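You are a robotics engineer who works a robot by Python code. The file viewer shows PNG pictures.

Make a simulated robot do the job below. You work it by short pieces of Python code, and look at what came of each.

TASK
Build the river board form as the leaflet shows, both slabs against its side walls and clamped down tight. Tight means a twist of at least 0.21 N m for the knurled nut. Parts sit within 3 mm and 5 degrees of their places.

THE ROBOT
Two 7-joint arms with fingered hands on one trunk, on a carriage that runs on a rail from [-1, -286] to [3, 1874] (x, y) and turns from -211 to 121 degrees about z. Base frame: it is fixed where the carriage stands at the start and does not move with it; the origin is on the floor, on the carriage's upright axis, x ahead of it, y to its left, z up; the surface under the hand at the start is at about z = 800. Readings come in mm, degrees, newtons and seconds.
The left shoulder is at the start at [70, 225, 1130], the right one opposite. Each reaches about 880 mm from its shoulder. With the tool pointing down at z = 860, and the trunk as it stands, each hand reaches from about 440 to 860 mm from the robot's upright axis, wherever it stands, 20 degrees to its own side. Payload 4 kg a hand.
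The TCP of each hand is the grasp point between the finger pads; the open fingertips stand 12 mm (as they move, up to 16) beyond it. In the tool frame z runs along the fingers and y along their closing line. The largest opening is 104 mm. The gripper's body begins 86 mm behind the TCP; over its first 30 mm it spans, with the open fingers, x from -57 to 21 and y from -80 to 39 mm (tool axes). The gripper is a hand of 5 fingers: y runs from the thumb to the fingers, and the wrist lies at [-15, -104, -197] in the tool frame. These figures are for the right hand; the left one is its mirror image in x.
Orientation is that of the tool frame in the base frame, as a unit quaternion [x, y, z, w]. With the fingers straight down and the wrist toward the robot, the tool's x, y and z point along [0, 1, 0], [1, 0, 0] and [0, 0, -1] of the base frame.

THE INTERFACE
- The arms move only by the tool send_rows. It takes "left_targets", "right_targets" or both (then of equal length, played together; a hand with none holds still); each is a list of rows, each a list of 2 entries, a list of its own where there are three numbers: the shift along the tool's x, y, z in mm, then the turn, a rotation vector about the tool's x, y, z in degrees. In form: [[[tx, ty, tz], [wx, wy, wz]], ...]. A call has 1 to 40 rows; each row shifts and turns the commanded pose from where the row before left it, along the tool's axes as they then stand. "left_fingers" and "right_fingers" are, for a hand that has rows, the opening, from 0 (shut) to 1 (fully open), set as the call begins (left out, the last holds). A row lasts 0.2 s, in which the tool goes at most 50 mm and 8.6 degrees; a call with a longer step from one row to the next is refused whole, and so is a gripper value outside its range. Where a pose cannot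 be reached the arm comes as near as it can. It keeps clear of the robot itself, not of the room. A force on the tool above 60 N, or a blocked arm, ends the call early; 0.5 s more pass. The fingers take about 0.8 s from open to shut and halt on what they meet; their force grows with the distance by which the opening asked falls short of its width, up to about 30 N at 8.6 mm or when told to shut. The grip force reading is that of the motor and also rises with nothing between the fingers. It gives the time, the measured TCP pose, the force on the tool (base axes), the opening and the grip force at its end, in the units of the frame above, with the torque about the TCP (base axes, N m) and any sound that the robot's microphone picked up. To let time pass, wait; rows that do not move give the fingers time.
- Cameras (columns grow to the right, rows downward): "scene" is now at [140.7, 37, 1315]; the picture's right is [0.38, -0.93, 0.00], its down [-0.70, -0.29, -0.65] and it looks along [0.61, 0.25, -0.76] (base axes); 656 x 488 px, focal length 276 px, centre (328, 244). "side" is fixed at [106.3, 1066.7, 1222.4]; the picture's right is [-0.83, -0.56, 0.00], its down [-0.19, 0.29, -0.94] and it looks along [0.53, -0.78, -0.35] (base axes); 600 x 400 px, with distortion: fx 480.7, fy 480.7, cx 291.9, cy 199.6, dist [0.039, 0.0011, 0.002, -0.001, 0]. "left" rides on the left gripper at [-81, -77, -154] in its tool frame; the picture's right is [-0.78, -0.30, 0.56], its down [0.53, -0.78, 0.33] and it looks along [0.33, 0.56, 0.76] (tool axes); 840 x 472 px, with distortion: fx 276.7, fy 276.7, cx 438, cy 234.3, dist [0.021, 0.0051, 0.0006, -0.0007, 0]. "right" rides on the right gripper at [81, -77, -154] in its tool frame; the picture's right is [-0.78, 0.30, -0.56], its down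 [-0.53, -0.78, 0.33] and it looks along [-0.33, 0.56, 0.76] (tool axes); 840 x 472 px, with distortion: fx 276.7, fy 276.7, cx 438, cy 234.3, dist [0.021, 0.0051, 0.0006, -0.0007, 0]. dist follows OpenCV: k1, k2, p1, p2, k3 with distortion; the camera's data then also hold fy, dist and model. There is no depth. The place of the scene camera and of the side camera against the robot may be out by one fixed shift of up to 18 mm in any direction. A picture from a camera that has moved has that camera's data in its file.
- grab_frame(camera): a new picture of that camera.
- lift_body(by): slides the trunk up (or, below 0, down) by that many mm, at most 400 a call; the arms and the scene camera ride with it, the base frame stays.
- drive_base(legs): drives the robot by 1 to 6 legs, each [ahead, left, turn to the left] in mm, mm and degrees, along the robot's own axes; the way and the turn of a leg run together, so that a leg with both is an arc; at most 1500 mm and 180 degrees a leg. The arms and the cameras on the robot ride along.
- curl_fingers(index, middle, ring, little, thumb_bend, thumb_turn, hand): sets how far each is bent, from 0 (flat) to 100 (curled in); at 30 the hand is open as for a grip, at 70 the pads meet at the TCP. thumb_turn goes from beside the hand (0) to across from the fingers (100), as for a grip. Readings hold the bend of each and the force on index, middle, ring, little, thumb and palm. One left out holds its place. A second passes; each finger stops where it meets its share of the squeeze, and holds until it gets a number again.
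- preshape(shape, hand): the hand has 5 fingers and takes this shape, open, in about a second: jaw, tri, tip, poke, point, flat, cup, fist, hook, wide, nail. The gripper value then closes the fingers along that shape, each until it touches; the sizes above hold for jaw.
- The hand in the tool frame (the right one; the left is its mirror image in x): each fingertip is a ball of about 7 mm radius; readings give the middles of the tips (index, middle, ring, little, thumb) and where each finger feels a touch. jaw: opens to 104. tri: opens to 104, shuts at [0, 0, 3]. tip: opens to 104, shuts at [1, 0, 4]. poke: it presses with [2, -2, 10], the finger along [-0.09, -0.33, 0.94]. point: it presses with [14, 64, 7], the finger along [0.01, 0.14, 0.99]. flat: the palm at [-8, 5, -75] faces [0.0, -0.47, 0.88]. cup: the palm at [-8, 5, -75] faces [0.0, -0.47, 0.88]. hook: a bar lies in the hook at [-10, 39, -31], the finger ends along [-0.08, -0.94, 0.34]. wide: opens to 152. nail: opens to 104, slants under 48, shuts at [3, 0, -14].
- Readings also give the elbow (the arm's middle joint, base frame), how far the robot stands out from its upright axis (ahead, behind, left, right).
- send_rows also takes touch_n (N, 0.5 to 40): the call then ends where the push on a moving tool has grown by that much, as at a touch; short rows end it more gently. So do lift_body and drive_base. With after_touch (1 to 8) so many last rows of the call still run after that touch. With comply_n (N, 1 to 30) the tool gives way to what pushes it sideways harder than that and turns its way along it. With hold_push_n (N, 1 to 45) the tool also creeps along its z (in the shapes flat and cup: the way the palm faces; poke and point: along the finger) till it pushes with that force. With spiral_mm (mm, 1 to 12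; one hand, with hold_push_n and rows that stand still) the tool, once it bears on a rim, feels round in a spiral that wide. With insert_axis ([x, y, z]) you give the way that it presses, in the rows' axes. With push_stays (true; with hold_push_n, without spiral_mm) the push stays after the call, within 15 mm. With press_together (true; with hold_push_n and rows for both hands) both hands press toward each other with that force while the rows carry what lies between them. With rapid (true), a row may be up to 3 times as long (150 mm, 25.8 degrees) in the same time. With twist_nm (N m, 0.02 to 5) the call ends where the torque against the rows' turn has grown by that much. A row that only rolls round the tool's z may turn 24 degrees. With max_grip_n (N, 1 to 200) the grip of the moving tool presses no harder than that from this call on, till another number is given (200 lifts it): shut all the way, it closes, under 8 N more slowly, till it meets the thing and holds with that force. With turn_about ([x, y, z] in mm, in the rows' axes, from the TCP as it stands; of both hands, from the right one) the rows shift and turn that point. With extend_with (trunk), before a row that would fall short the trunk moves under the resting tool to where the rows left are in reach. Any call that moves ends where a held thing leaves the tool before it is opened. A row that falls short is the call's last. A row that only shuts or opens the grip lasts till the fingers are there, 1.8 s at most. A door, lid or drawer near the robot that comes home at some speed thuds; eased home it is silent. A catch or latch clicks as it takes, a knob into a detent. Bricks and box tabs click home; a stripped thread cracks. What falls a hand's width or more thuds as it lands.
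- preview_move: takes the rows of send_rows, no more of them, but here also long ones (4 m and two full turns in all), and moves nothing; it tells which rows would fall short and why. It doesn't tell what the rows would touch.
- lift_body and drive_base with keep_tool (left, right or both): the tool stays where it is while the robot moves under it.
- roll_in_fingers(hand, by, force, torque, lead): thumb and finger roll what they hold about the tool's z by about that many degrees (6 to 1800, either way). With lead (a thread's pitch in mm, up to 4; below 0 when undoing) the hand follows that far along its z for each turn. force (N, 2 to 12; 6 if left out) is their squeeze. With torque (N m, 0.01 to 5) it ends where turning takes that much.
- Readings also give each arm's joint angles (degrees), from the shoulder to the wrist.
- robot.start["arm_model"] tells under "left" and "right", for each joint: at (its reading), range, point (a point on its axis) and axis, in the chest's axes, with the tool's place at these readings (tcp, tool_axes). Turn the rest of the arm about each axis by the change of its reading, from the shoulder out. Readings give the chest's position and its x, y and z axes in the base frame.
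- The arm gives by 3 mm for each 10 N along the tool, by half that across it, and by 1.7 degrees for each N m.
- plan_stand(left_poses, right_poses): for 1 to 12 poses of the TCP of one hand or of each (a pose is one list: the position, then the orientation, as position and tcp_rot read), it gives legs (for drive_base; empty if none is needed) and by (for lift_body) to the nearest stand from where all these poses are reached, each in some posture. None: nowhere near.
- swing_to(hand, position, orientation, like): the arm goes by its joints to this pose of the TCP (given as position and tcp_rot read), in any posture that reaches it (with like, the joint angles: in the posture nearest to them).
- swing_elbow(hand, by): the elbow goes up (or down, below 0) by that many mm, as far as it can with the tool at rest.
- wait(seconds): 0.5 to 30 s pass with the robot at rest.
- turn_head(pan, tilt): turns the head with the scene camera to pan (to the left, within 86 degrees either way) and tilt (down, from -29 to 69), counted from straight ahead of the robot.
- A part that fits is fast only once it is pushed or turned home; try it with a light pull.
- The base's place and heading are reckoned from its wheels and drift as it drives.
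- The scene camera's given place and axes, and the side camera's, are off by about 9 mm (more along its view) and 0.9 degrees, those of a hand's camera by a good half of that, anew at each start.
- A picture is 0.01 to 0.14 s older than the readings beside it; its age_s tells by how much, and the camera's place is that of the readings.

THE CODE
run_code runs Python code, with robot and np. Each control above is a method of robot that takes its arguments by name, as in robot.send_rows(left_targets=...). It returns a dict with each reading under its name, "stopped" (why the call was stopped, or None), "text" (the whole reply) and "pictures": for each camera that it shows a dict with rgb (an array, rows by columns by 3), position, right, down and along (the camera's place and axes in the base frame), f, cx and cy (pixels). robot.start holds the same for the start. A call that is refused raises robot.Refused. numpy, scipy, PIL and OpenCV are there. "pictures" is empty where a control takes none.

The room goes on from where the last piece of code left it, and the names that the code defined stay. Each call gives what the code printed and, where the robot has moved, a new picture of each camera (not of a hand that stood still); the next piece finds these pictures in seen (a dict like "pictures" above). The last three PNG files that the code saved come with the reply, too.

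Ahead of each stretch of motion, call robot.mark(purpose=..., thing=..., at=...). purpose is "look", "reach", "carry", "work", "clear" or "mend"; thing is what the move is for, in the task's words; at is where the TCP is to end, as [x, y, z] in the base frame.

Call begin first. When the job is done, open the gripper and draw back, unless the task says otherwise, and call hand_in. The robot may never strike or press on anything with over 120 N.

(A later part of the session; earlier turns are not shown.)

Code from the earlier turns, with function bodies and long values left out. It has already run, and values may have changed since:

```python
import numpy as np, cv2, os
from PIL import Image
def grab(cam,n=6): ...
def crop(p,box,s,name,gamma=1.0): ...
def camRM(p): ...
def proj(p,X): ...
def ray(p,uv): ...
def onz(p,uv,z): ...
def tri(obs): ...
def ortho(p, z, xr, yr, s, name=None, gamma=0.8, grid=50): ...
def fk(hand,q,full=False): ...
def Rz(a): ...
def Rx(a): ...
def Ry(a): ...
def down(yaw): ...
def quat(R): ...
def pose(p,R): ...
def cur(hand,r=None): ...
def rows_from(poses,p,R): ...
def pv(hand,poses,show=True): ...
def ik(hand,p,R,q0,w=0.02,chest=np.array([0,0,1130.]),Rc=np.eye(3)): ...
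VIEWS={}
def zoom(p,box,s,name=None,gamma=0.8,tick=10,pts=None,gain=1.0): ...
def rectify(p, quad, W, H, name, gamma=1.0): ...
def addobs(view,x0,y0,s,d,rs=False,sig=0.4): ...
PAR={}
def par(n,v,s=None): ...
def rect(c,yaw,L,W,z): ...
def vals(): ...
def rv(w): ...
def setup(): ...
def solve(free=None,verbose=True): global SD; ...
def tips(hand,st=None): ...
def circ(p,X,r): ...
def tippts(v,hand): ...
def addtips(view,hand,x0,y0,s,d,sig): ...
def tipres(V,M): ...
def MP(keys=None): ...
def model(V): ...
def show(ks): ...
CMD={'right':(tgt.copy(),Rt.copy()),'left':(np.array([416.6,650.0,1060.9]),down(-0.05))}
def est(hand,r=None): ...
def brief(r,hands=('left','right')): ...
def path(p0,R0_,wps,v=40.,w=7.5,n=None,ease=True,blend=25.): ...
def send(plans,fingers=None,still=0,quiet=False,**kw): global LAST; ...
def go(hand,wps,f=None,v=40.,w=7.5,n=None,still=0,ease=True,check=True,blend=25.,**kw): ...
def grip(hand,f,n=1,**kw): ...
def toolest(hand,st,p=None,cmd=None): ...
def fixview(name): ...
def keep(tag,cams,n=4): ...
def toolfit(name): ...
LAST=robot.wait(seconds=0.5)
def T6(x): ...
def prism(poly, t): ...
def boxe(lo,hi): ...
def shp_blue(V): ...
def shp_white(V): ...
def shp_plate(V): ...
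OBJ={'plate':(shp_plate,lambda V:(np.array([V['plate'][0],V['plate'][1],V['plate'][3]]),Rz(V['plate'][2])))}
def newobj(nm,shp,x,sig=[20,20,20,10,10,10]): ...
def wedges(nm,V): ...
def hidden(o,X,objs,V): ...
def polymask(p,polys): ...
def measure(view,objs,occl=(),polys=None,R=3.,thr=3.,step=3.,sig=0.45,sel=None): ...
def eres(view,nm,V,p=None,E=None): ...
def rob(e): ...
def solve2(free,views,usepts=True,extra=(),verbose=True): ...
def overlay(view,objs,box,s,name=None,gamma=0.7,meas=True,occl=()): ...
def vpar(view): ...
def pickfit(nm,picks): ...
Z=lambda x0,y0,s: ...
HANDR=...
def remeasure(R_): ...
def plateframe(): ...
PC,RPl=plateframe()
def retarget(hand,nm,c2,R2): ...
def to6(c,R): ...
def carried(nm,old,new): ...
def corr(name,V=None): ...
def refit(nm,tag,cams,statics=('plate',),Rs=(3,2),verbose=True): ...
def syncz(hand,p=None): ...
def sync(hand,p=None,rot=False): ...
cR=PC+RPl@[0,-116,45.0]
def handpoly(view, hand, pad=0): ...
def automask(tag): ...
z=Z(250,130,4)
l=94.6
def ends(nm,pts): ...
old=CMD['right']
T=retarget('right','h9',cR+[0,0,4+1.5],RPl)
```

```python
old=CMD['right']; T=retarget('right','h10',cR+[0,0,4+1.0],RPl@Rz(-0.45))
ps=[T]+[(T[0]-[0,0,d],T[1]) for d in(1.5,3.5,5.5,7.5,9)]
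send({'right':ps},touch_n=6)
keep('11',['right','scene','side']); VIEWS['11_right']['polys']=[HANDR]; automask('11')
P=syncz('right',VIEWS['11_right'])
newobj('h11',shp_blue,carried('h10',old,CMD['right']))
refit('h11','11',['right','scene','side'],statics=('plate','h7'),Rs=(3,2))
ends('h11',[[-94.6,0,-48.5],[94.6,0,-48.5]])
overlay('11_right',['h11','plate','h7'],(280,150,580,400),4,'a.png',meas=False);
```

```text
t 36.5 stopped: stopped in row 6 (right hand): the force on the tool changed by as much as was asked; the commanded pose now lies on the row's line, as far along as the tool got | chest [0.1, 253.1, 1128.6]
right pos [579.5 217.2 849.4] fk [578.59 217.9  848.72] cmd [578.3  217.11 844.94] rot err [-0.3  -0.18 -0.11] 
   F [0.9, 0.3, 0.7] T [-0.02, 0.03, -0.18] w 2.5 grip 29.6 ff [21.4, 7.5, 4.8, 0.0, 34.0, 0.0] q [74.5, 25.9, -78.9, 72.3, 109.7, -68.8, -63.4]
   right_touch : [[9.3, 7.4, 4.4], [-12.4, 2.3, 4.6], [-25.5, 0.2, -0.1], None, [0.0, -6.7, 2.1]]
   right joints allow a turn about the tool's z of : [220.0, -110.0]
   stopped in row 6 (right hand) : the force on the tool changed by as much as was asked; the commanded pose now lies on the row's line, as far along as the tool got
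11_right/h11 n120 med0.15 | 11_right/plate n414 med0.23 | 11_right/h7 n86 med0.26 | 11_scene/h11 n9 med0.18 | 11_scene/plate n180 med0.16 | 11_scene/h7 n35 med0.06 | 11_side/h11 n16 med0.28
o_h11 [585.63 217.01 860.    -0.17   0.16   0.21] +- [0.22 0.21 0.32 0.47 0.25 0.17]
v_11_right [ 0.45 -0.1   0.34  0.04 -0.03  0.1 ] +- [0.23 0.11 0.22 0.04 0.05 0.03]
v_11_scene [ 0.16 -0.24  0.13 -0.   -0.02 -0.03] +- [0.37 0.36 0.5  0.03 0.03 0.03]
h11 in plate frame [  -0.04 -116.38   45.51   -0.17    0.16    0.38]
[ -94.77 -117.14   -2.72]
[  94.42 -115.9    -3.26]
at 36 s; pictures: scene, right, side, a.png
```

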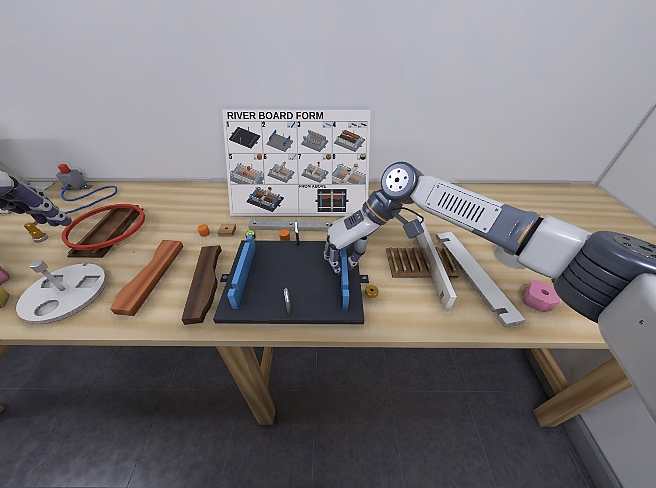

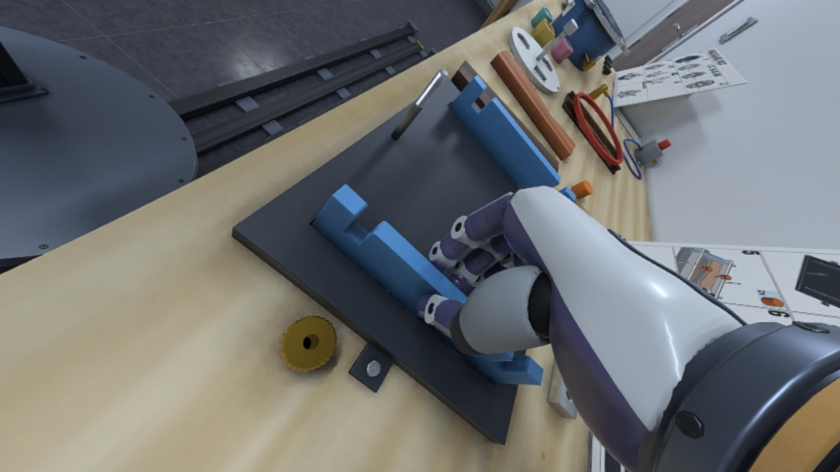

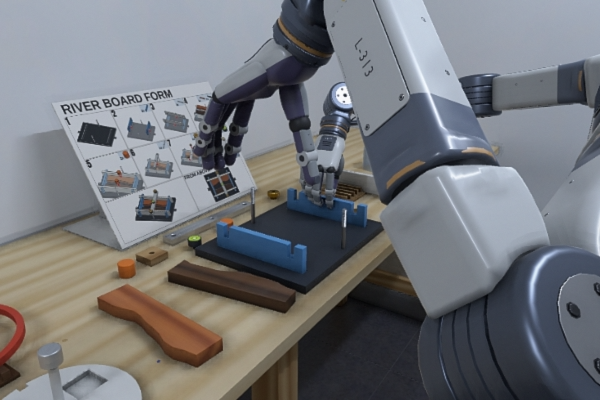

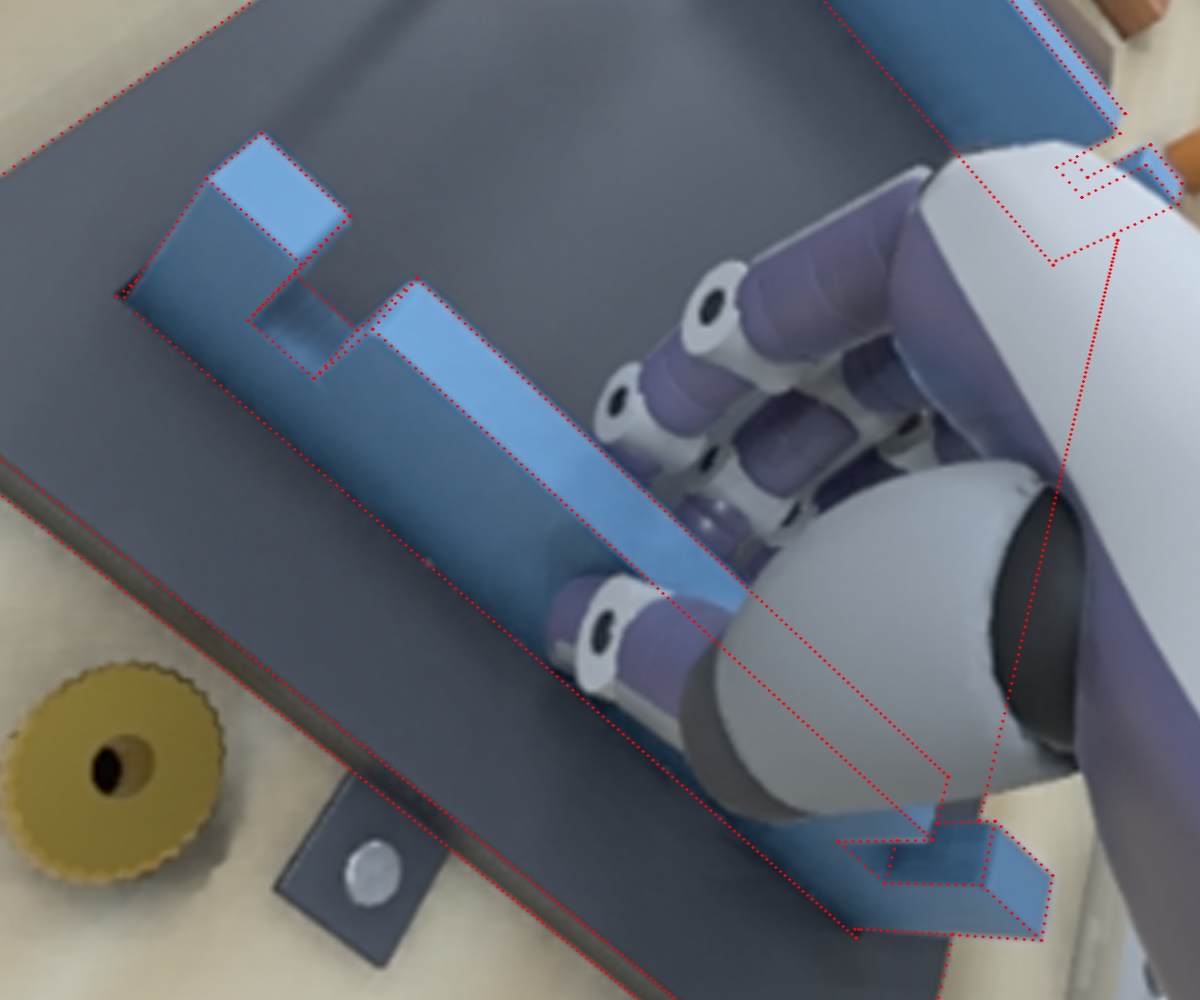

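```python
robot.mark(purpose='clear',thing='second end wall',at=[579,217,900.])
grip('right',30/104,n=2,quiet=True)
b=PAR['w1'][0]; Rg=down(90+b[2]+4); ex=Rz(b[2])[:,0]
G3=np.array([b[0],b[1],b[3]-20])-23*ex+0.5*Rg[:,1]
robot.mark(purpose='reach',thing='side wall',at=G3.tolist())
p0,R_=CMD['right']
ps=[(p0+[0,0,z],R_) for z in(8,24)]
ps+=path(ps[-1][0],R_,[(p0+[0,-8,60],R_),(np.r_[G3[:2],910]+[0,10,0],Rg),(G3+[0,0,42],Rg)],v=45,blend=40)
print(pv('right',ps,False)['text'][:30])
send({'right':ps},{'right':32/104})
keep('12',['right','scene','side']); VIEWS['12_right']['polys']=[HANDR]; automask('12')
print(sync('right',VIEWS['12_right']))
newobj('bl',shp_blue,to6(PC+RPl@[0,116,45],RPl)); newobj('br',shp_blue,to6(PC+RPl@[0,-116,45],RPl))
newobj('w1n',shp_white,[b[0],b[1],b[3],0,0,b[2]])
c,R=OBJ['w2'][1](vals()); newobj('w2n',shp_white,to6(c,R))
refit(['w1n','w2n','bl','br'],'12',['right','scene','side'],Rs=(3,2))
overlay('12_right',['w1n','w2n','bl','br','plate'],(0,0,640,472),2.4,'a.png',meas=False);
```

```text
every row is in reach
right fi
t 40.3 stopped: None | chest [0.3, 253.2, 1128.8]
right pos [624.9  -3.9 873.2] fk [624.27  -3.4  871.13] cmd [624.4   -3.75 872.44] rot err [ 0.13 -0.1  -0.27] 
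   F [-0.1, -0.4, -0.1] T [0.0, -0.03, 0.01] w 33.5 grip 0.1 ff [0.0, 0.0, 0.0, 0.0, 0.1, 0.1] q [77.1, 37.0, -73.8, 52.5, 114.0, -89.7, -89.3]
   right joints allow a turn about the tool's z of : [260.0, -40.0]
[624.75  -3.72 872.5 ]
12_right/w1n n127 med0.78 | 12_right/w2n n343 med0.08 | 12_right/bl n74 med0.17 | 12_right/br n108 med0.08 | 12_right/plate n230 med0.21 | 12_scene/w1n n59 med0.91 | 12_scene/w2n n98 med0.05 | 12_scene/bl n34 med0.07 | 12_scene/br n17 med0.18 | 12_scene/plate n196 med0.16 | 12_side/w1n n13 med0.38 | 12_side/bl n62 med0.20 | 12_side/br n11 med0.16
o_w1n [647.13  -1.64 852.71   1.52  -1.48   8.84] +- [0.7  0.34 0.49 0.35 0.37 0.15]
o_w2n [ 610.11 -123.61  806.05   89.34    0.05   11.9 ] +- [0.32 0.27 0.36 0.42 0.13 0.05]
o_bl [586.87 449.4  859.32   1.55   0.14  -0.11] +- [0.33 0.3  0.2  0.98 0.22 0.26]
o_br [585.98 217.49 859.64   1.32   0.18   0.47] +- [0.37 0.44 0.29 0.94 0.29 0.45]
v_12_right [-0.04  0.33  0.65  0.05  0.01 -0.02] +- [0.35 0.28 0.28 0.04 0.05 0.04]
v_12_scene [ 0.2  -0.18  0.05  0.01 -0.01 -0.03] +- [0.34 0.36 0.45 0.03 0.03 0.03]
w1n in plate frame [  62.1  -334.85   38.21    1.52   -1.48    9.01]
w2n in plate frame [  25.43 -456.92   -8.45   89.34    0.05   12.07]
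bl in plate frame [  0.52 116.02  44.83   1.55   0.14   0.06]
br in plate frame [   0.31 -115.89   45.14    1.32    0.18    0.64]
at 40 s; pictures: scene, right, side, a.png
```

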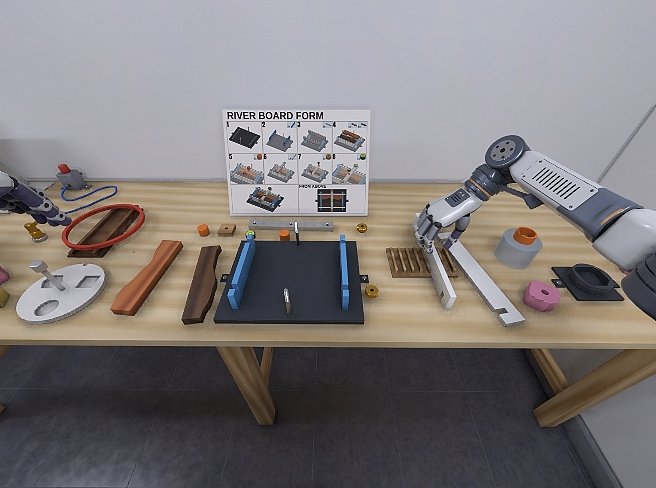

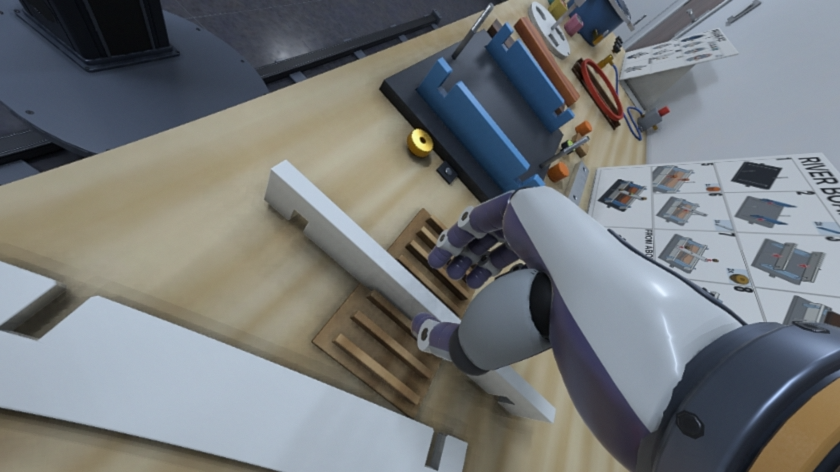

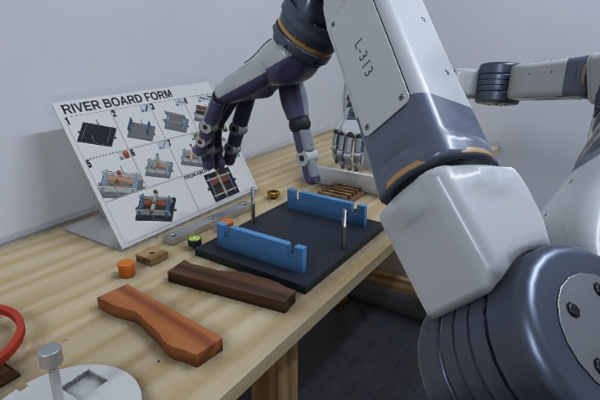

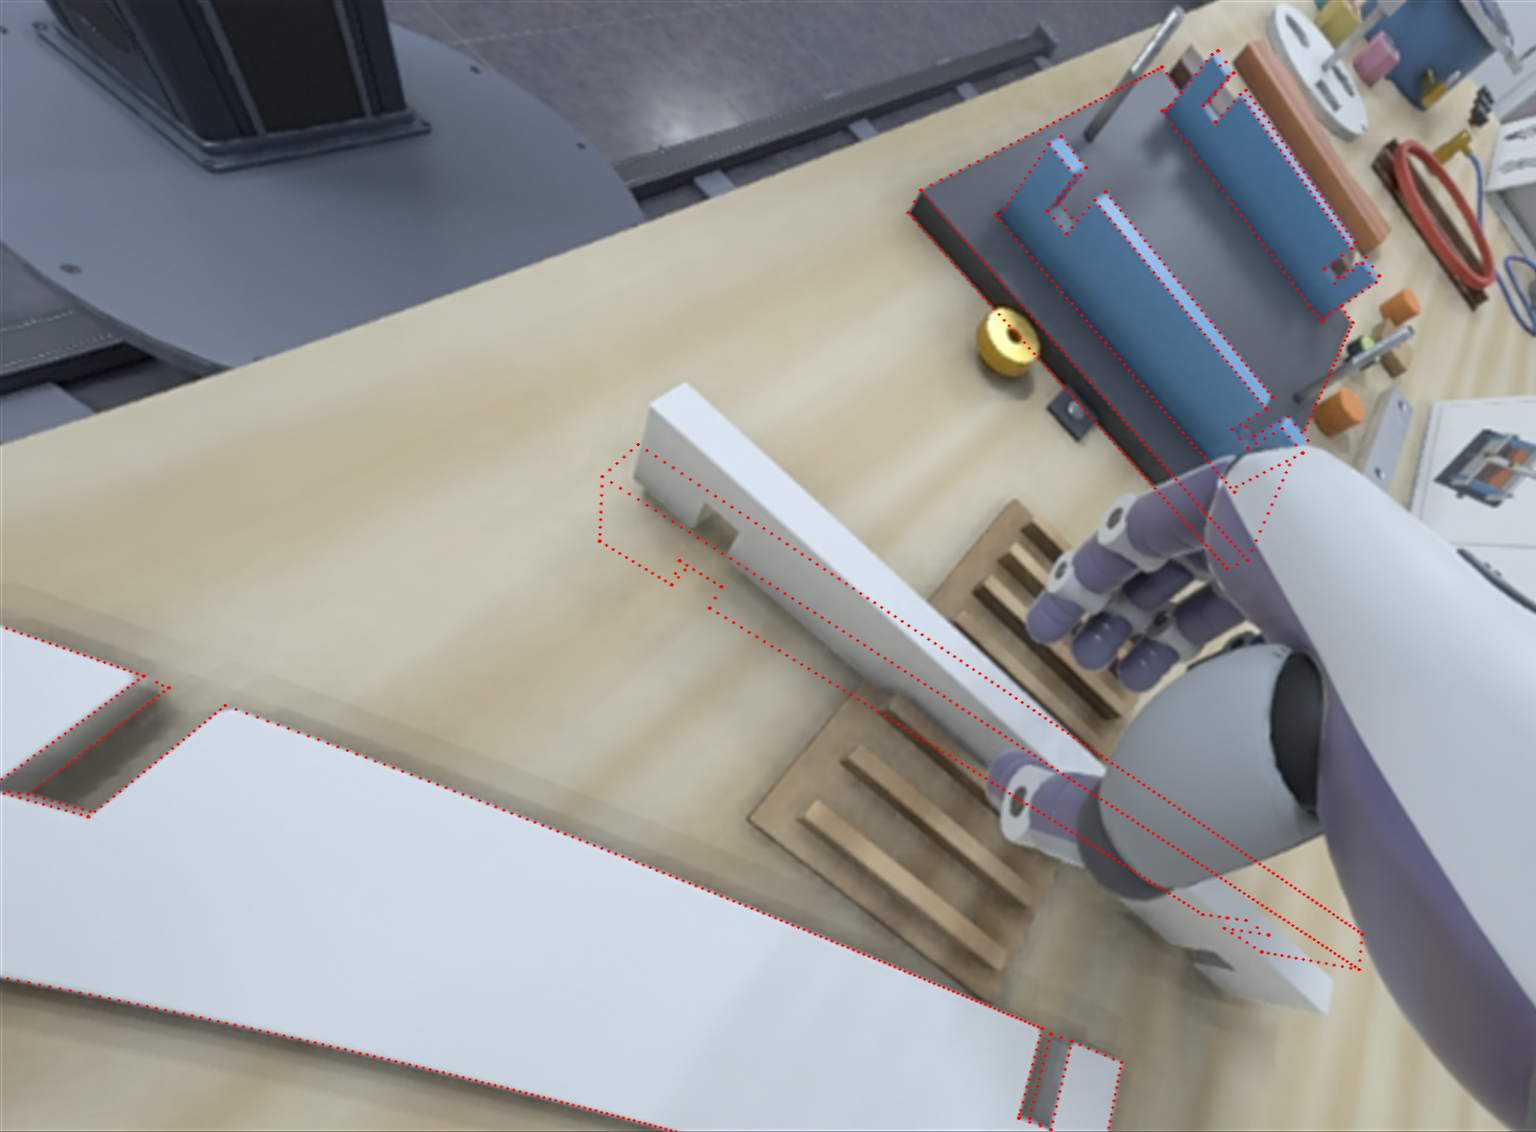

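```python
z=Z(0,0,2.4); l=144.9
newobj('w1n',shp_white,[647,0,850.4,0,0,0],[20,20,2,2,2,10])
pickfit('w1n',[('12_right',[-l,6,0],z(686,381)),('12_right',[-l,-6,0],z(649,404)),('12_right',[-l,-6,-45],z(636,480)),('12_right',[l,-6,0],z(1327,1014)),('12_right',[l,6,0],z(1333,980))])
refit(['w1n','w2n'],'12',['right','scene','side'],statics=('plate','bl','br'),Rs=(3,2))
overlay('12_right',['w1n'],(240,130,600,440),3.5,'a.png',meas=False);
a=ortho(corr('1_scene'),805,(480,800),(-170,180),2); b=ortho(corr('12_scene'),805,(480,800),(-170,180),2); Image.fromarray(np.hstack([a,b])).save('b.png')
```

```text
w1n [639.99   0.41 848.86  -0.18  -1.2    0.23] res 0.68
12_side/bl n62 med0.20 | 12_side/br n11 med0.16 | 12_right/w1n n299 med0.12 | 12_right/w2n n343 med0.08 | 12_right/plate n222 med0.20 | 12_right/bl n75 med0.16 | 12_right/br n107 med0.07 | 12_scene/w1n n55 med0.11 | 12_scene/w2n n98 med0.05 | 12_scene/plate n196 med0.16 | 12_scene/bl n34 med0.07 | 12_scene/br n21 med0.17 | 12_side/w1n n12 med0.25
o_w1n [641.73  -0.75 850.8   -0.1    0.06   0.83] +- [0.33 0.24 0.28 0.16 0.15 0.08]
o_w2n [ 610.15 -123.63  806.1    89.33    0.05   11.91] +- [0.3  0.25 0.32 0.42 0.13 0.04]
v_12_right [-0.    0.32  0.7   0.05  0.01 -0.01] +- [0.33 0.24 0.24 0.03 0.05 0.04]
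v_12_scene [ 0.19 -0.17  0.06  0.   -0.02 -0.03] +- [0.33 0.35 0.42 0.03 0.03 0.03]
w1n in plate frame [  56.69 -333.97   36.3    -0.1     0.06    0.99]
w2n in plate frame [  25.47 -456.94   -8.4    89.33    0.05   12.08]
at 40 s; pictures: a.png, b.png
```

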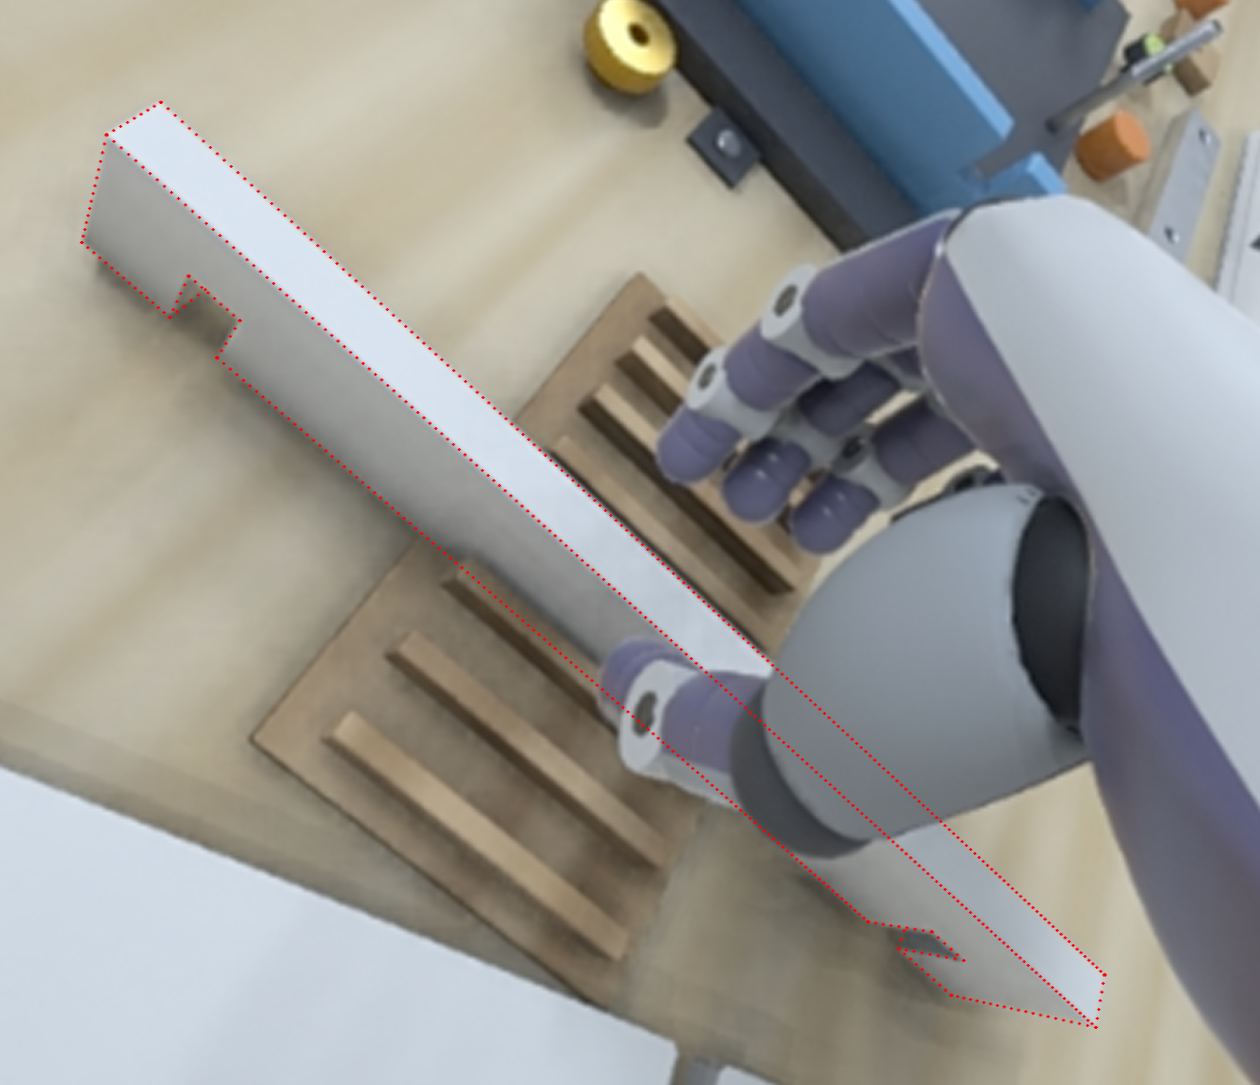

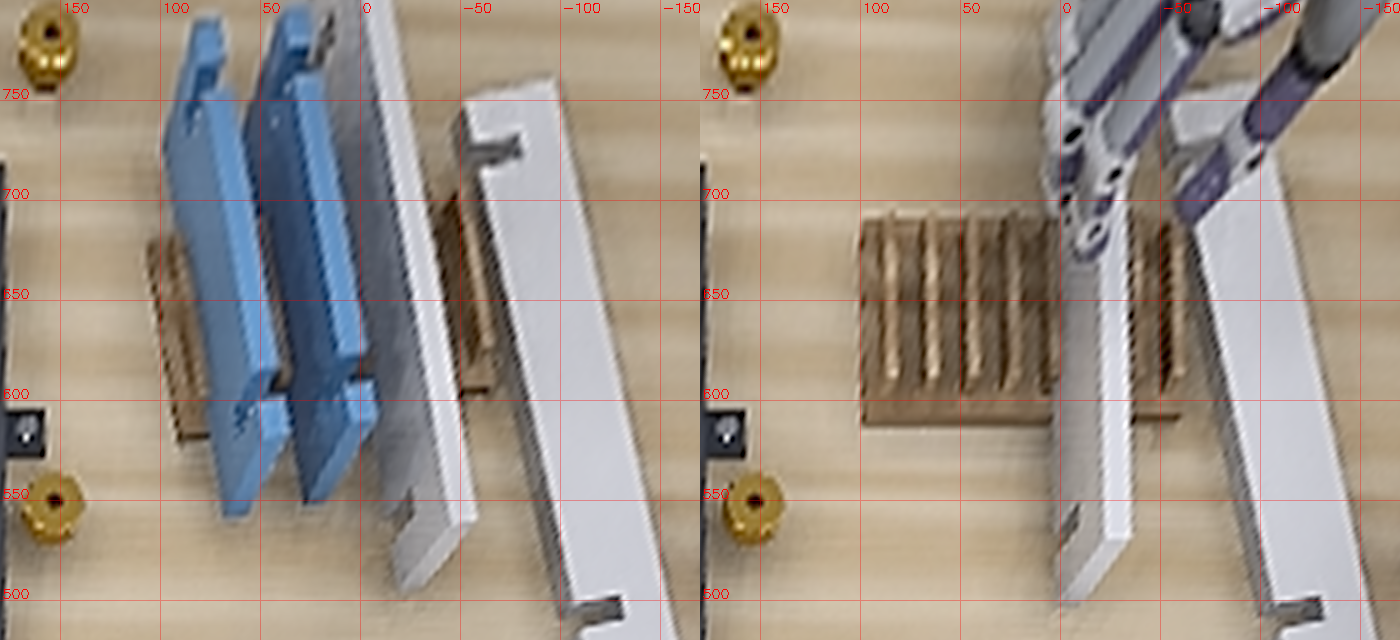

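```python
b=PAR['o_w1n'][0]; ex=Rz(b[5])[:,0]; Rg=down(90+b[5]+12)
G3=b[:3]-[0,0,20]-23*ex-0.5*Rg[:,1]
robot.mark(purpose='reach',thing='side wall',at=G3.tolist())
go('right',[(G3+[0,0,30],Rg),(G3,Rg)],v=10,touch_n=4,blend=8)
if LAST['stopped'] is None:
    grip('right',0,n=1); print(LAST['right_fingertips'])
keep('13',['right','scene','side']); VIEWS['13_right']['polys']=[HANDR]; automask('13')
newobj('h13',shp_white,b)
refit('h13','13',['right','scene','side'],statics=('plate','bl','br','w2n'),Rs=(4,3,2))
overlay('13_right',['h13'],(240,130,620,460),3.5,'a.png',meas=False);
```

```text
t 42.5 stopped: None | chest [0.4, 253.1, 1128.2]
right pos [620.1  -1.2 830.3] fk [618.89  -1.55 829.77] cmd [618.84  -1.57 830.8 ] rot err [ 0.24 -0.09 -0.08] 
   F [-0.2, 0.3, 0.0] T [-0.03, -0.02, 0.01] w 33.5 grip 0.1 ff [0.0, 0.1, 0.0, 0.0, 0.1, 0.1] q [73.9, 37.3, -75.7, 53.1, 114.4, -85.4, -91.0]
   right joints allow a turn about the tool's z of : [250.0, -50.0]
t 44.2 stopped: None | chest [0.2, 253.4, 1128.2]
right pos [619.9  -1.1 830.5] fk [618.55  -0.79 830.08] cmd [618.84  -1.57 830.8 ] rot err [ 0.13 -0.1  -0.08] 
   F [0.6, 0.0, -0.7] T [-0.01, 0.0, -0.02] w 9.9 grip 20.7 ff [1.5, 0.8, 0.4, 0.1, 2.9, 0.0] q [73.9, 37.3, -75.7, 53.2, 114.4, -85.4, -91.0]
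   left_mean force : [-0.01, -0.01, -0.17]
   right_mean force : [-0.12, 0.3, 0.01]
   right_touch : [[7.7, 5.5, 3.9], [-10.1, 1.1, 3.4], [-27.5, -2.2, 0.1], None, [-1.1, -9.3, 1.6]]
   right joints allow a turn about the tool's z of : [250.0, -50.0]
[[6.0, 11.5, 3.9], [-11.1, 7.0, 4.6], [-28.4, 4.5, 0.0], [-43.4, 6.1, -12.0], [-0.1, -14.4, 3.6]]
13_right/h13 n234 med0.25 | 13_right/plate n241 med0.19 | 13_right/bl n79 med0.15 | 13_right/br n132 med0.07 | 13_right/w2n n161 med0.18 | 13_scene/h13 n41 med0.57 | 13_scene/plate n196 med0.17 | 13_scene/bl n34 med0.07 | 13_scene/br n21 med0.19 | 13_scene/w2n n89 med0.08 | 13_side/h13 n14 med0.46
o_h13 [642.55  -1.13 848.82   2.82   0.75   1.55] +- [0.25 0.22 0.36 0.2  0.2  0.11]
v_13_right [0.18 0.64 0.73 0.09 0.02 0.11] +- [0.18 0.09 0.15 0.03 0.04 0.02]
v_13_scene [ 0.37 -0.05 -0.23  0.   -0.02  0.  ] +- [0.32 0.35 0.37 0.03 0.03 0.03]
h13 in plate frame [  57.51 -334.34   34.32    2.82    0.75    1.71]
at 44 s; pictures: scene, right, side, a.png
```

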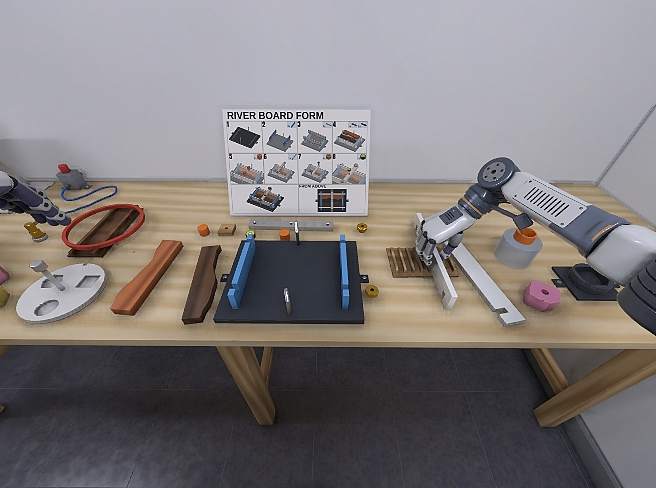

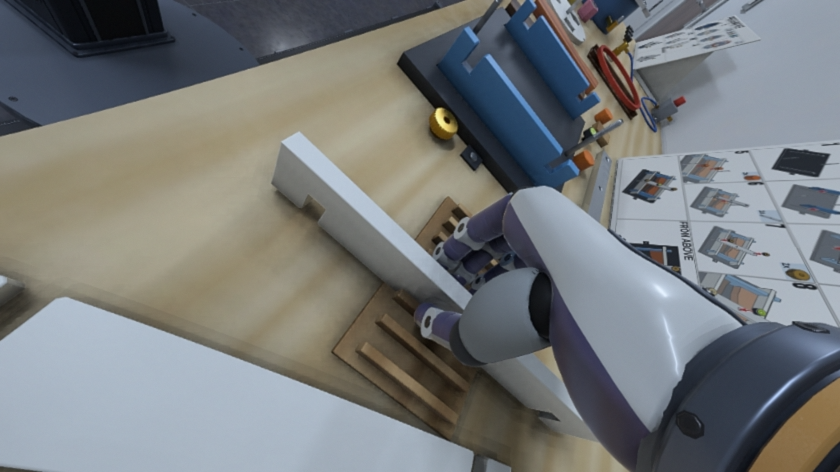

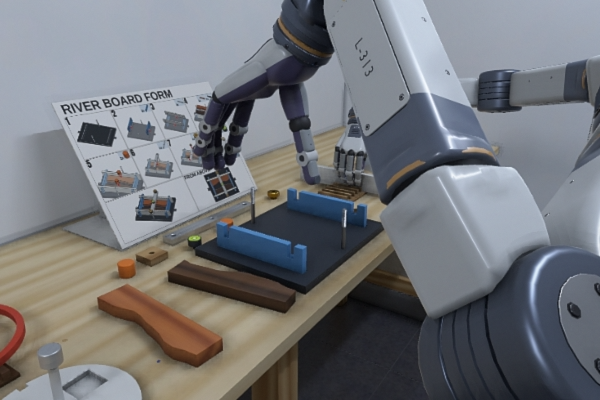

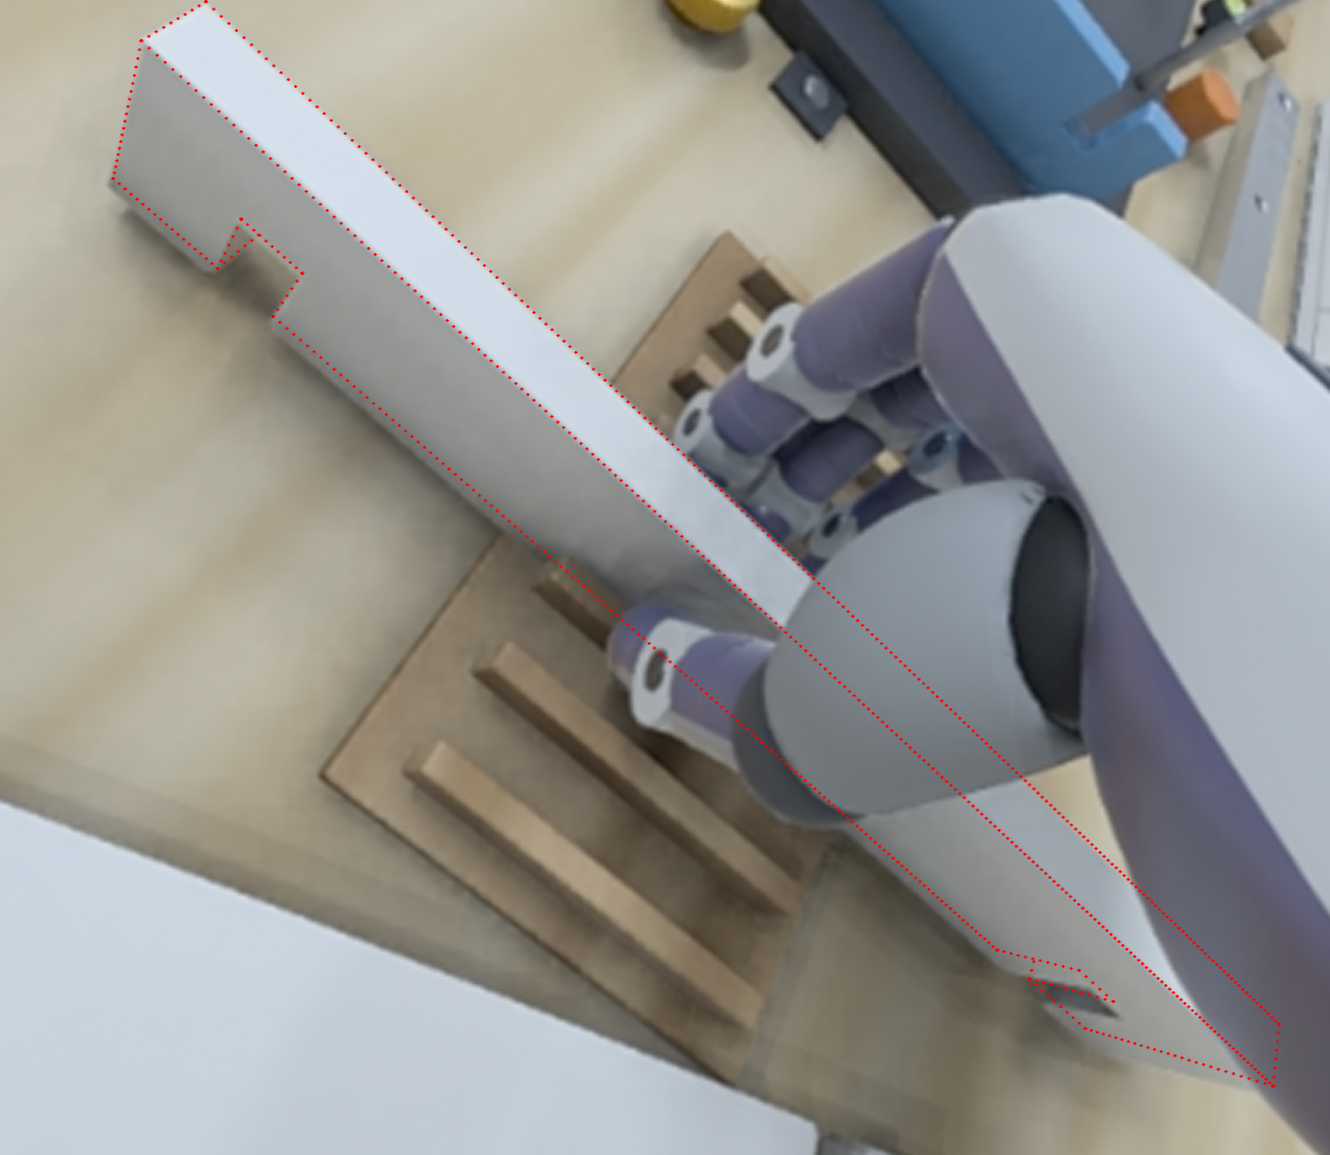

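```python
robot.mark(purpose='mend',thing='side wall',at=(G3-11*ex).tolist())
grip('right',24/104,n=2,quiet=True)
G3=G3-11*ex
go('right',[(G3,Rg)],n=2,quiet=True)
grip('right',0,n=1)
keep('13',['right','scene','side']); VIEWS['13_right']['polys']=[HANDR]; automask('13')
for k in('v_13_right','v_13_scene'): PAR.pop(k,None)
newobj('h13',shp_white,b,[20,20,1,2,1,10])
refit('h13','13',['right','scene','side'],statics=('plate','bl','br','w2n'),Rs=(3,2))
overlay('13_right',['h13'],(240,130,620,460),3.5,'a.png',meas=False);
```

```text
t 47.6 stopped: None | chest [0.4, 253.0, 1128.2]
right pos [607.6  -1.3 830.4] fk [607.58  -1.22 829.2 ] cmd [607.85  -1.72 830.8 ] rot err [ 0.13 -0.1  -0.08] 
   F [0.4, -1.6, 1.1] T [-0.02, 0.03, -0.03] w 7.8 grip 29.7 ff [10.2, 4.8, 1.0, 0.0, 17.6, 0.1] q [73.0, 39.7, -75.4, 57.8, 114.3, -84.2, -89.2]
   left_mean force : [0.01, 0.26, -0.1]
   right_mean force : [-0.17, -0.37, 0.15]
   right_touch : [[7.0, 8.5, 3.6], [-9.8, 4.3, 3.3], [-26.7, 0.9, 0.6], None, [0.1, -5.8, 3.0]]
   right joints allow a turn about the tool's z of : [240.0, -80.0]
13_right/h13 n213 med0.08 | 13_right/plate n232 med0.18 | 13_right/bl n81 med0.13 | 13_right/br n128 med0.08 | 13_right/w2n n83 med0.14 | 13_scene/h13 n37 med0.09 | 13_scene/plate n196 med0.17 | 13_scene/bl n34 med0.06 | 13_scene/br n21 med0.16 | 13_scene/w2n n83 med0.10 | 13_side/h13 n12 med0.50
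o_h13 [641.41  -0.59 850.62  -1.53   0.03  -0.21] +- [0.2  0.18 0.27 0.17 0.14 0.08]
v_13_right [-0.45 -0.17  0.68  0.01 -0.   -0.02] +- [0.15 0.12 0.15 0.02 0.04 0.02]
v_13_scene [ 0.29 -0.17 -0.07  0.01 -0.02 -0.02] +- [0.32 0.35 0.37 0.03 0.03 0.03]
h13 in plate frame [  56.37 -333.81   36.13   -1.53    0.03   -0.05]
at 48 s; pictures: scene, right, side, a.png
```

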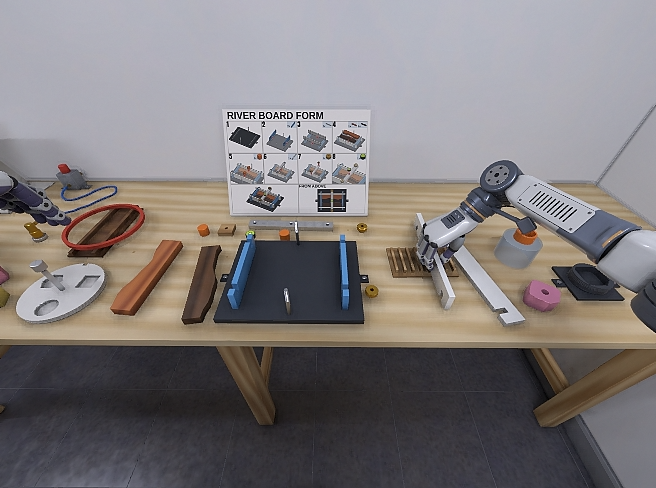

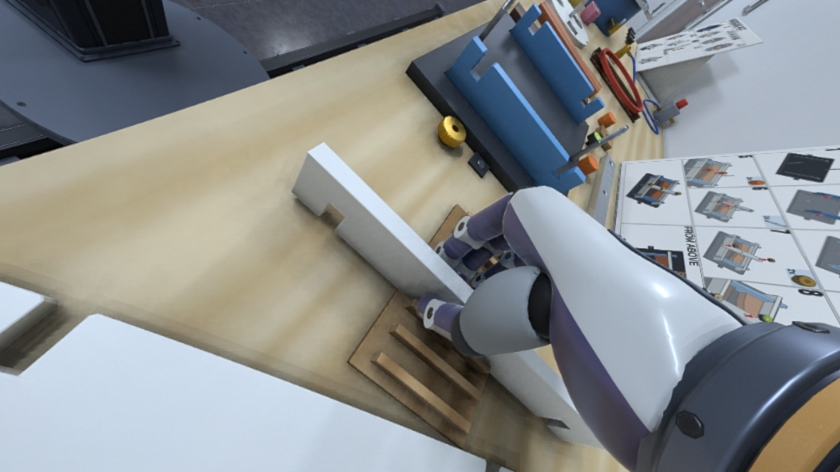

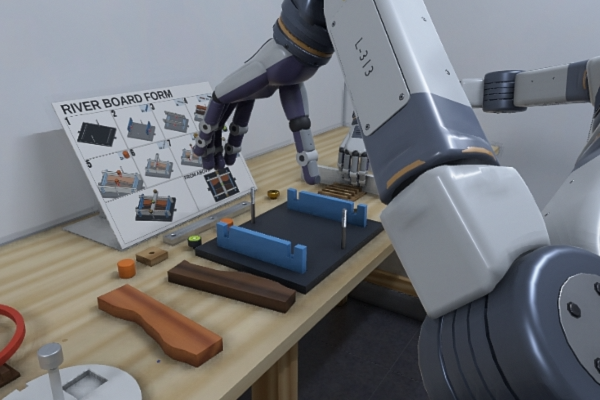

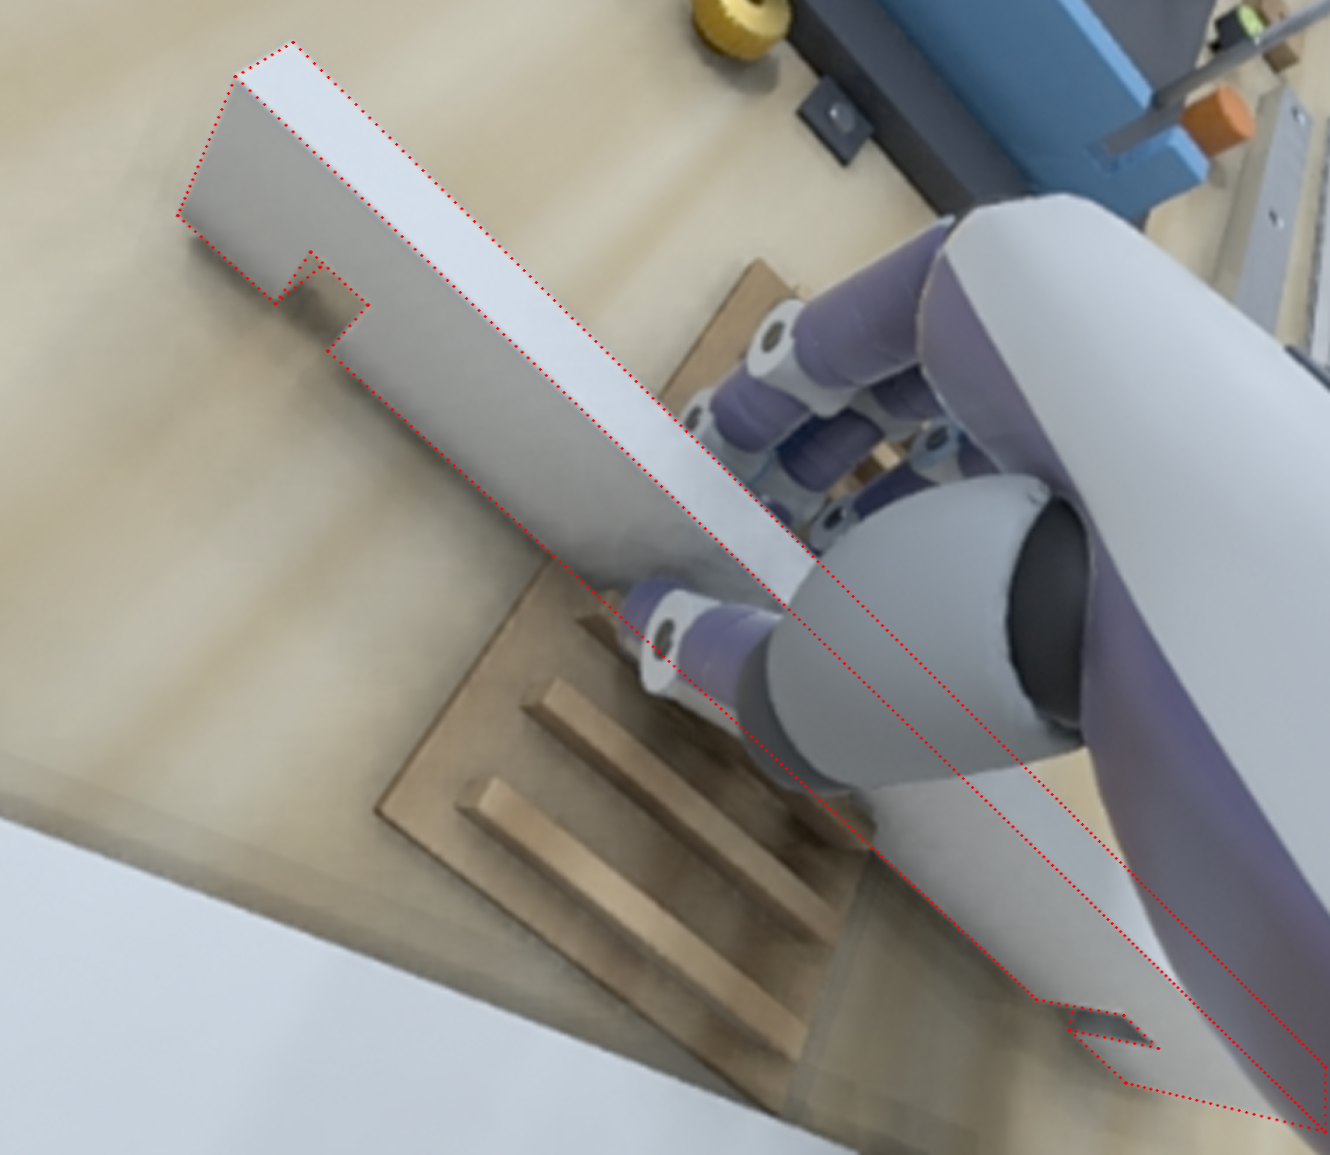

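```python
RW=RPl@Rz(-90); cN=PC+RPl@[-70.7,0,45.0]; cF=PC+RPl@[71.1,0,45.0]
old=CMD['right']; T=retarget('right','h13',cN+[0,0,52],RW)
robot.mark(purpose='carry',thing='side wall',at=(T[0]-[0,0,52]).tolist())
p0,R_=CMD['right']
ps=[(p0+[0,0,z],R_) for z in(2,7,18,36)]
Rm=Rz(-35)@R_
ps+=path(ps[-1][0],R_,[(p0+[0,0,80],R_),(np.array([590,130,940.]),Rm),(np.r_[T[0][:2],940]+[3,-5,0],T[1]),T],v=38,w=7,blend=35)
print(pv('right',ps,False)['text'][:200],len(ps))
send({'right':ps})
newobj('h14',shp_white,carried('h13',old,CMD['right']))
keep('14',['right','scene','side']); VIEWS['14_right']['polys']=[HANDR]; automask('14')
refit('h14','14',['right','scene','side'],statics=('plate','bl','br'),Rs=(4,3,2))
overlay('14_right',['h14','bl','br','plate'],(200,80,620,460),3.2,'a.png',meas=False);
overlay('14_scene',['h14','bl','br','plate'],(200,200,400,340),6,'b.png',meas=False);
```

```text
every row is in reach
right fingertips at the last pose, as now bent (base frame): [[525.0, 376.0, 887.0], [526.0, 358.0, 887.0], [527.0, 341.0, 890.0], [531.0, 327.0, 903.0], [504.0, 366.0, 887.0]] 21
t 52.3 stopped: None | chest [0.5, 252.3, 1126.8]
right pos [515.7 368.4 891.6] fk [514.79 367.02 890.63] cmd [514.68 367.14 891.63] rot err [0.04 0.06 0.2 ] 
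   F [0.4, 0.3, -0.4] T [-0.05, -0.01, 0.03] w 4.6 grip 30.2 ff [15.8, 9.0, 5.4, 0.0, 30.0, 0.1] q [86.3, 6.5, -93.3, 99.6, 47.4, -81.8, 84.0]
   right_touch : [[6.0, 8.2, 4.1], [-10.2, 4.8, 2.9], [-27.3, 1.1, -0.3], None, [0.0, -6.1, 3.2]]
   right joints allow a turn about the tool's z of : [90.0, -170.0]
14_right/h14 n196 med0.15 | 14_right/plate n363 med0.13 | 14_right/bl n86 med0.17 | 14_right/br n47 med0.36 | 14_scene/h14 n47 med0.20 | 14_scene/plate n120 med0.23 | 14_scene/bl n8 med0.19 | 14_scene/br n2 med0.17 | 14_side/h14 n42 med0.15
o_h14 [517.91 334.16 909.95  -0.8    2.38 -88.4 ] +- [0.22 0.19 0.29 0.19 0.15 0.09]
v_14_right [ 0.22 -0.4   0.63  0.01 -0.01  0.  ] +- [0.18 0.21 0.19 0.04 0.04 0.03]
v_14_scene [ 0.14 -0.09  0.14 -0.01 -0.01  0.01] +- [0.39 0.37 0.52 0.03 0.03 0.04]
h14 in plate frame [-68.1    0.58  95.46  -0.8    2.38 -88.23]
at 52 s; pictures: scene, right, side, a.png, b.png
```

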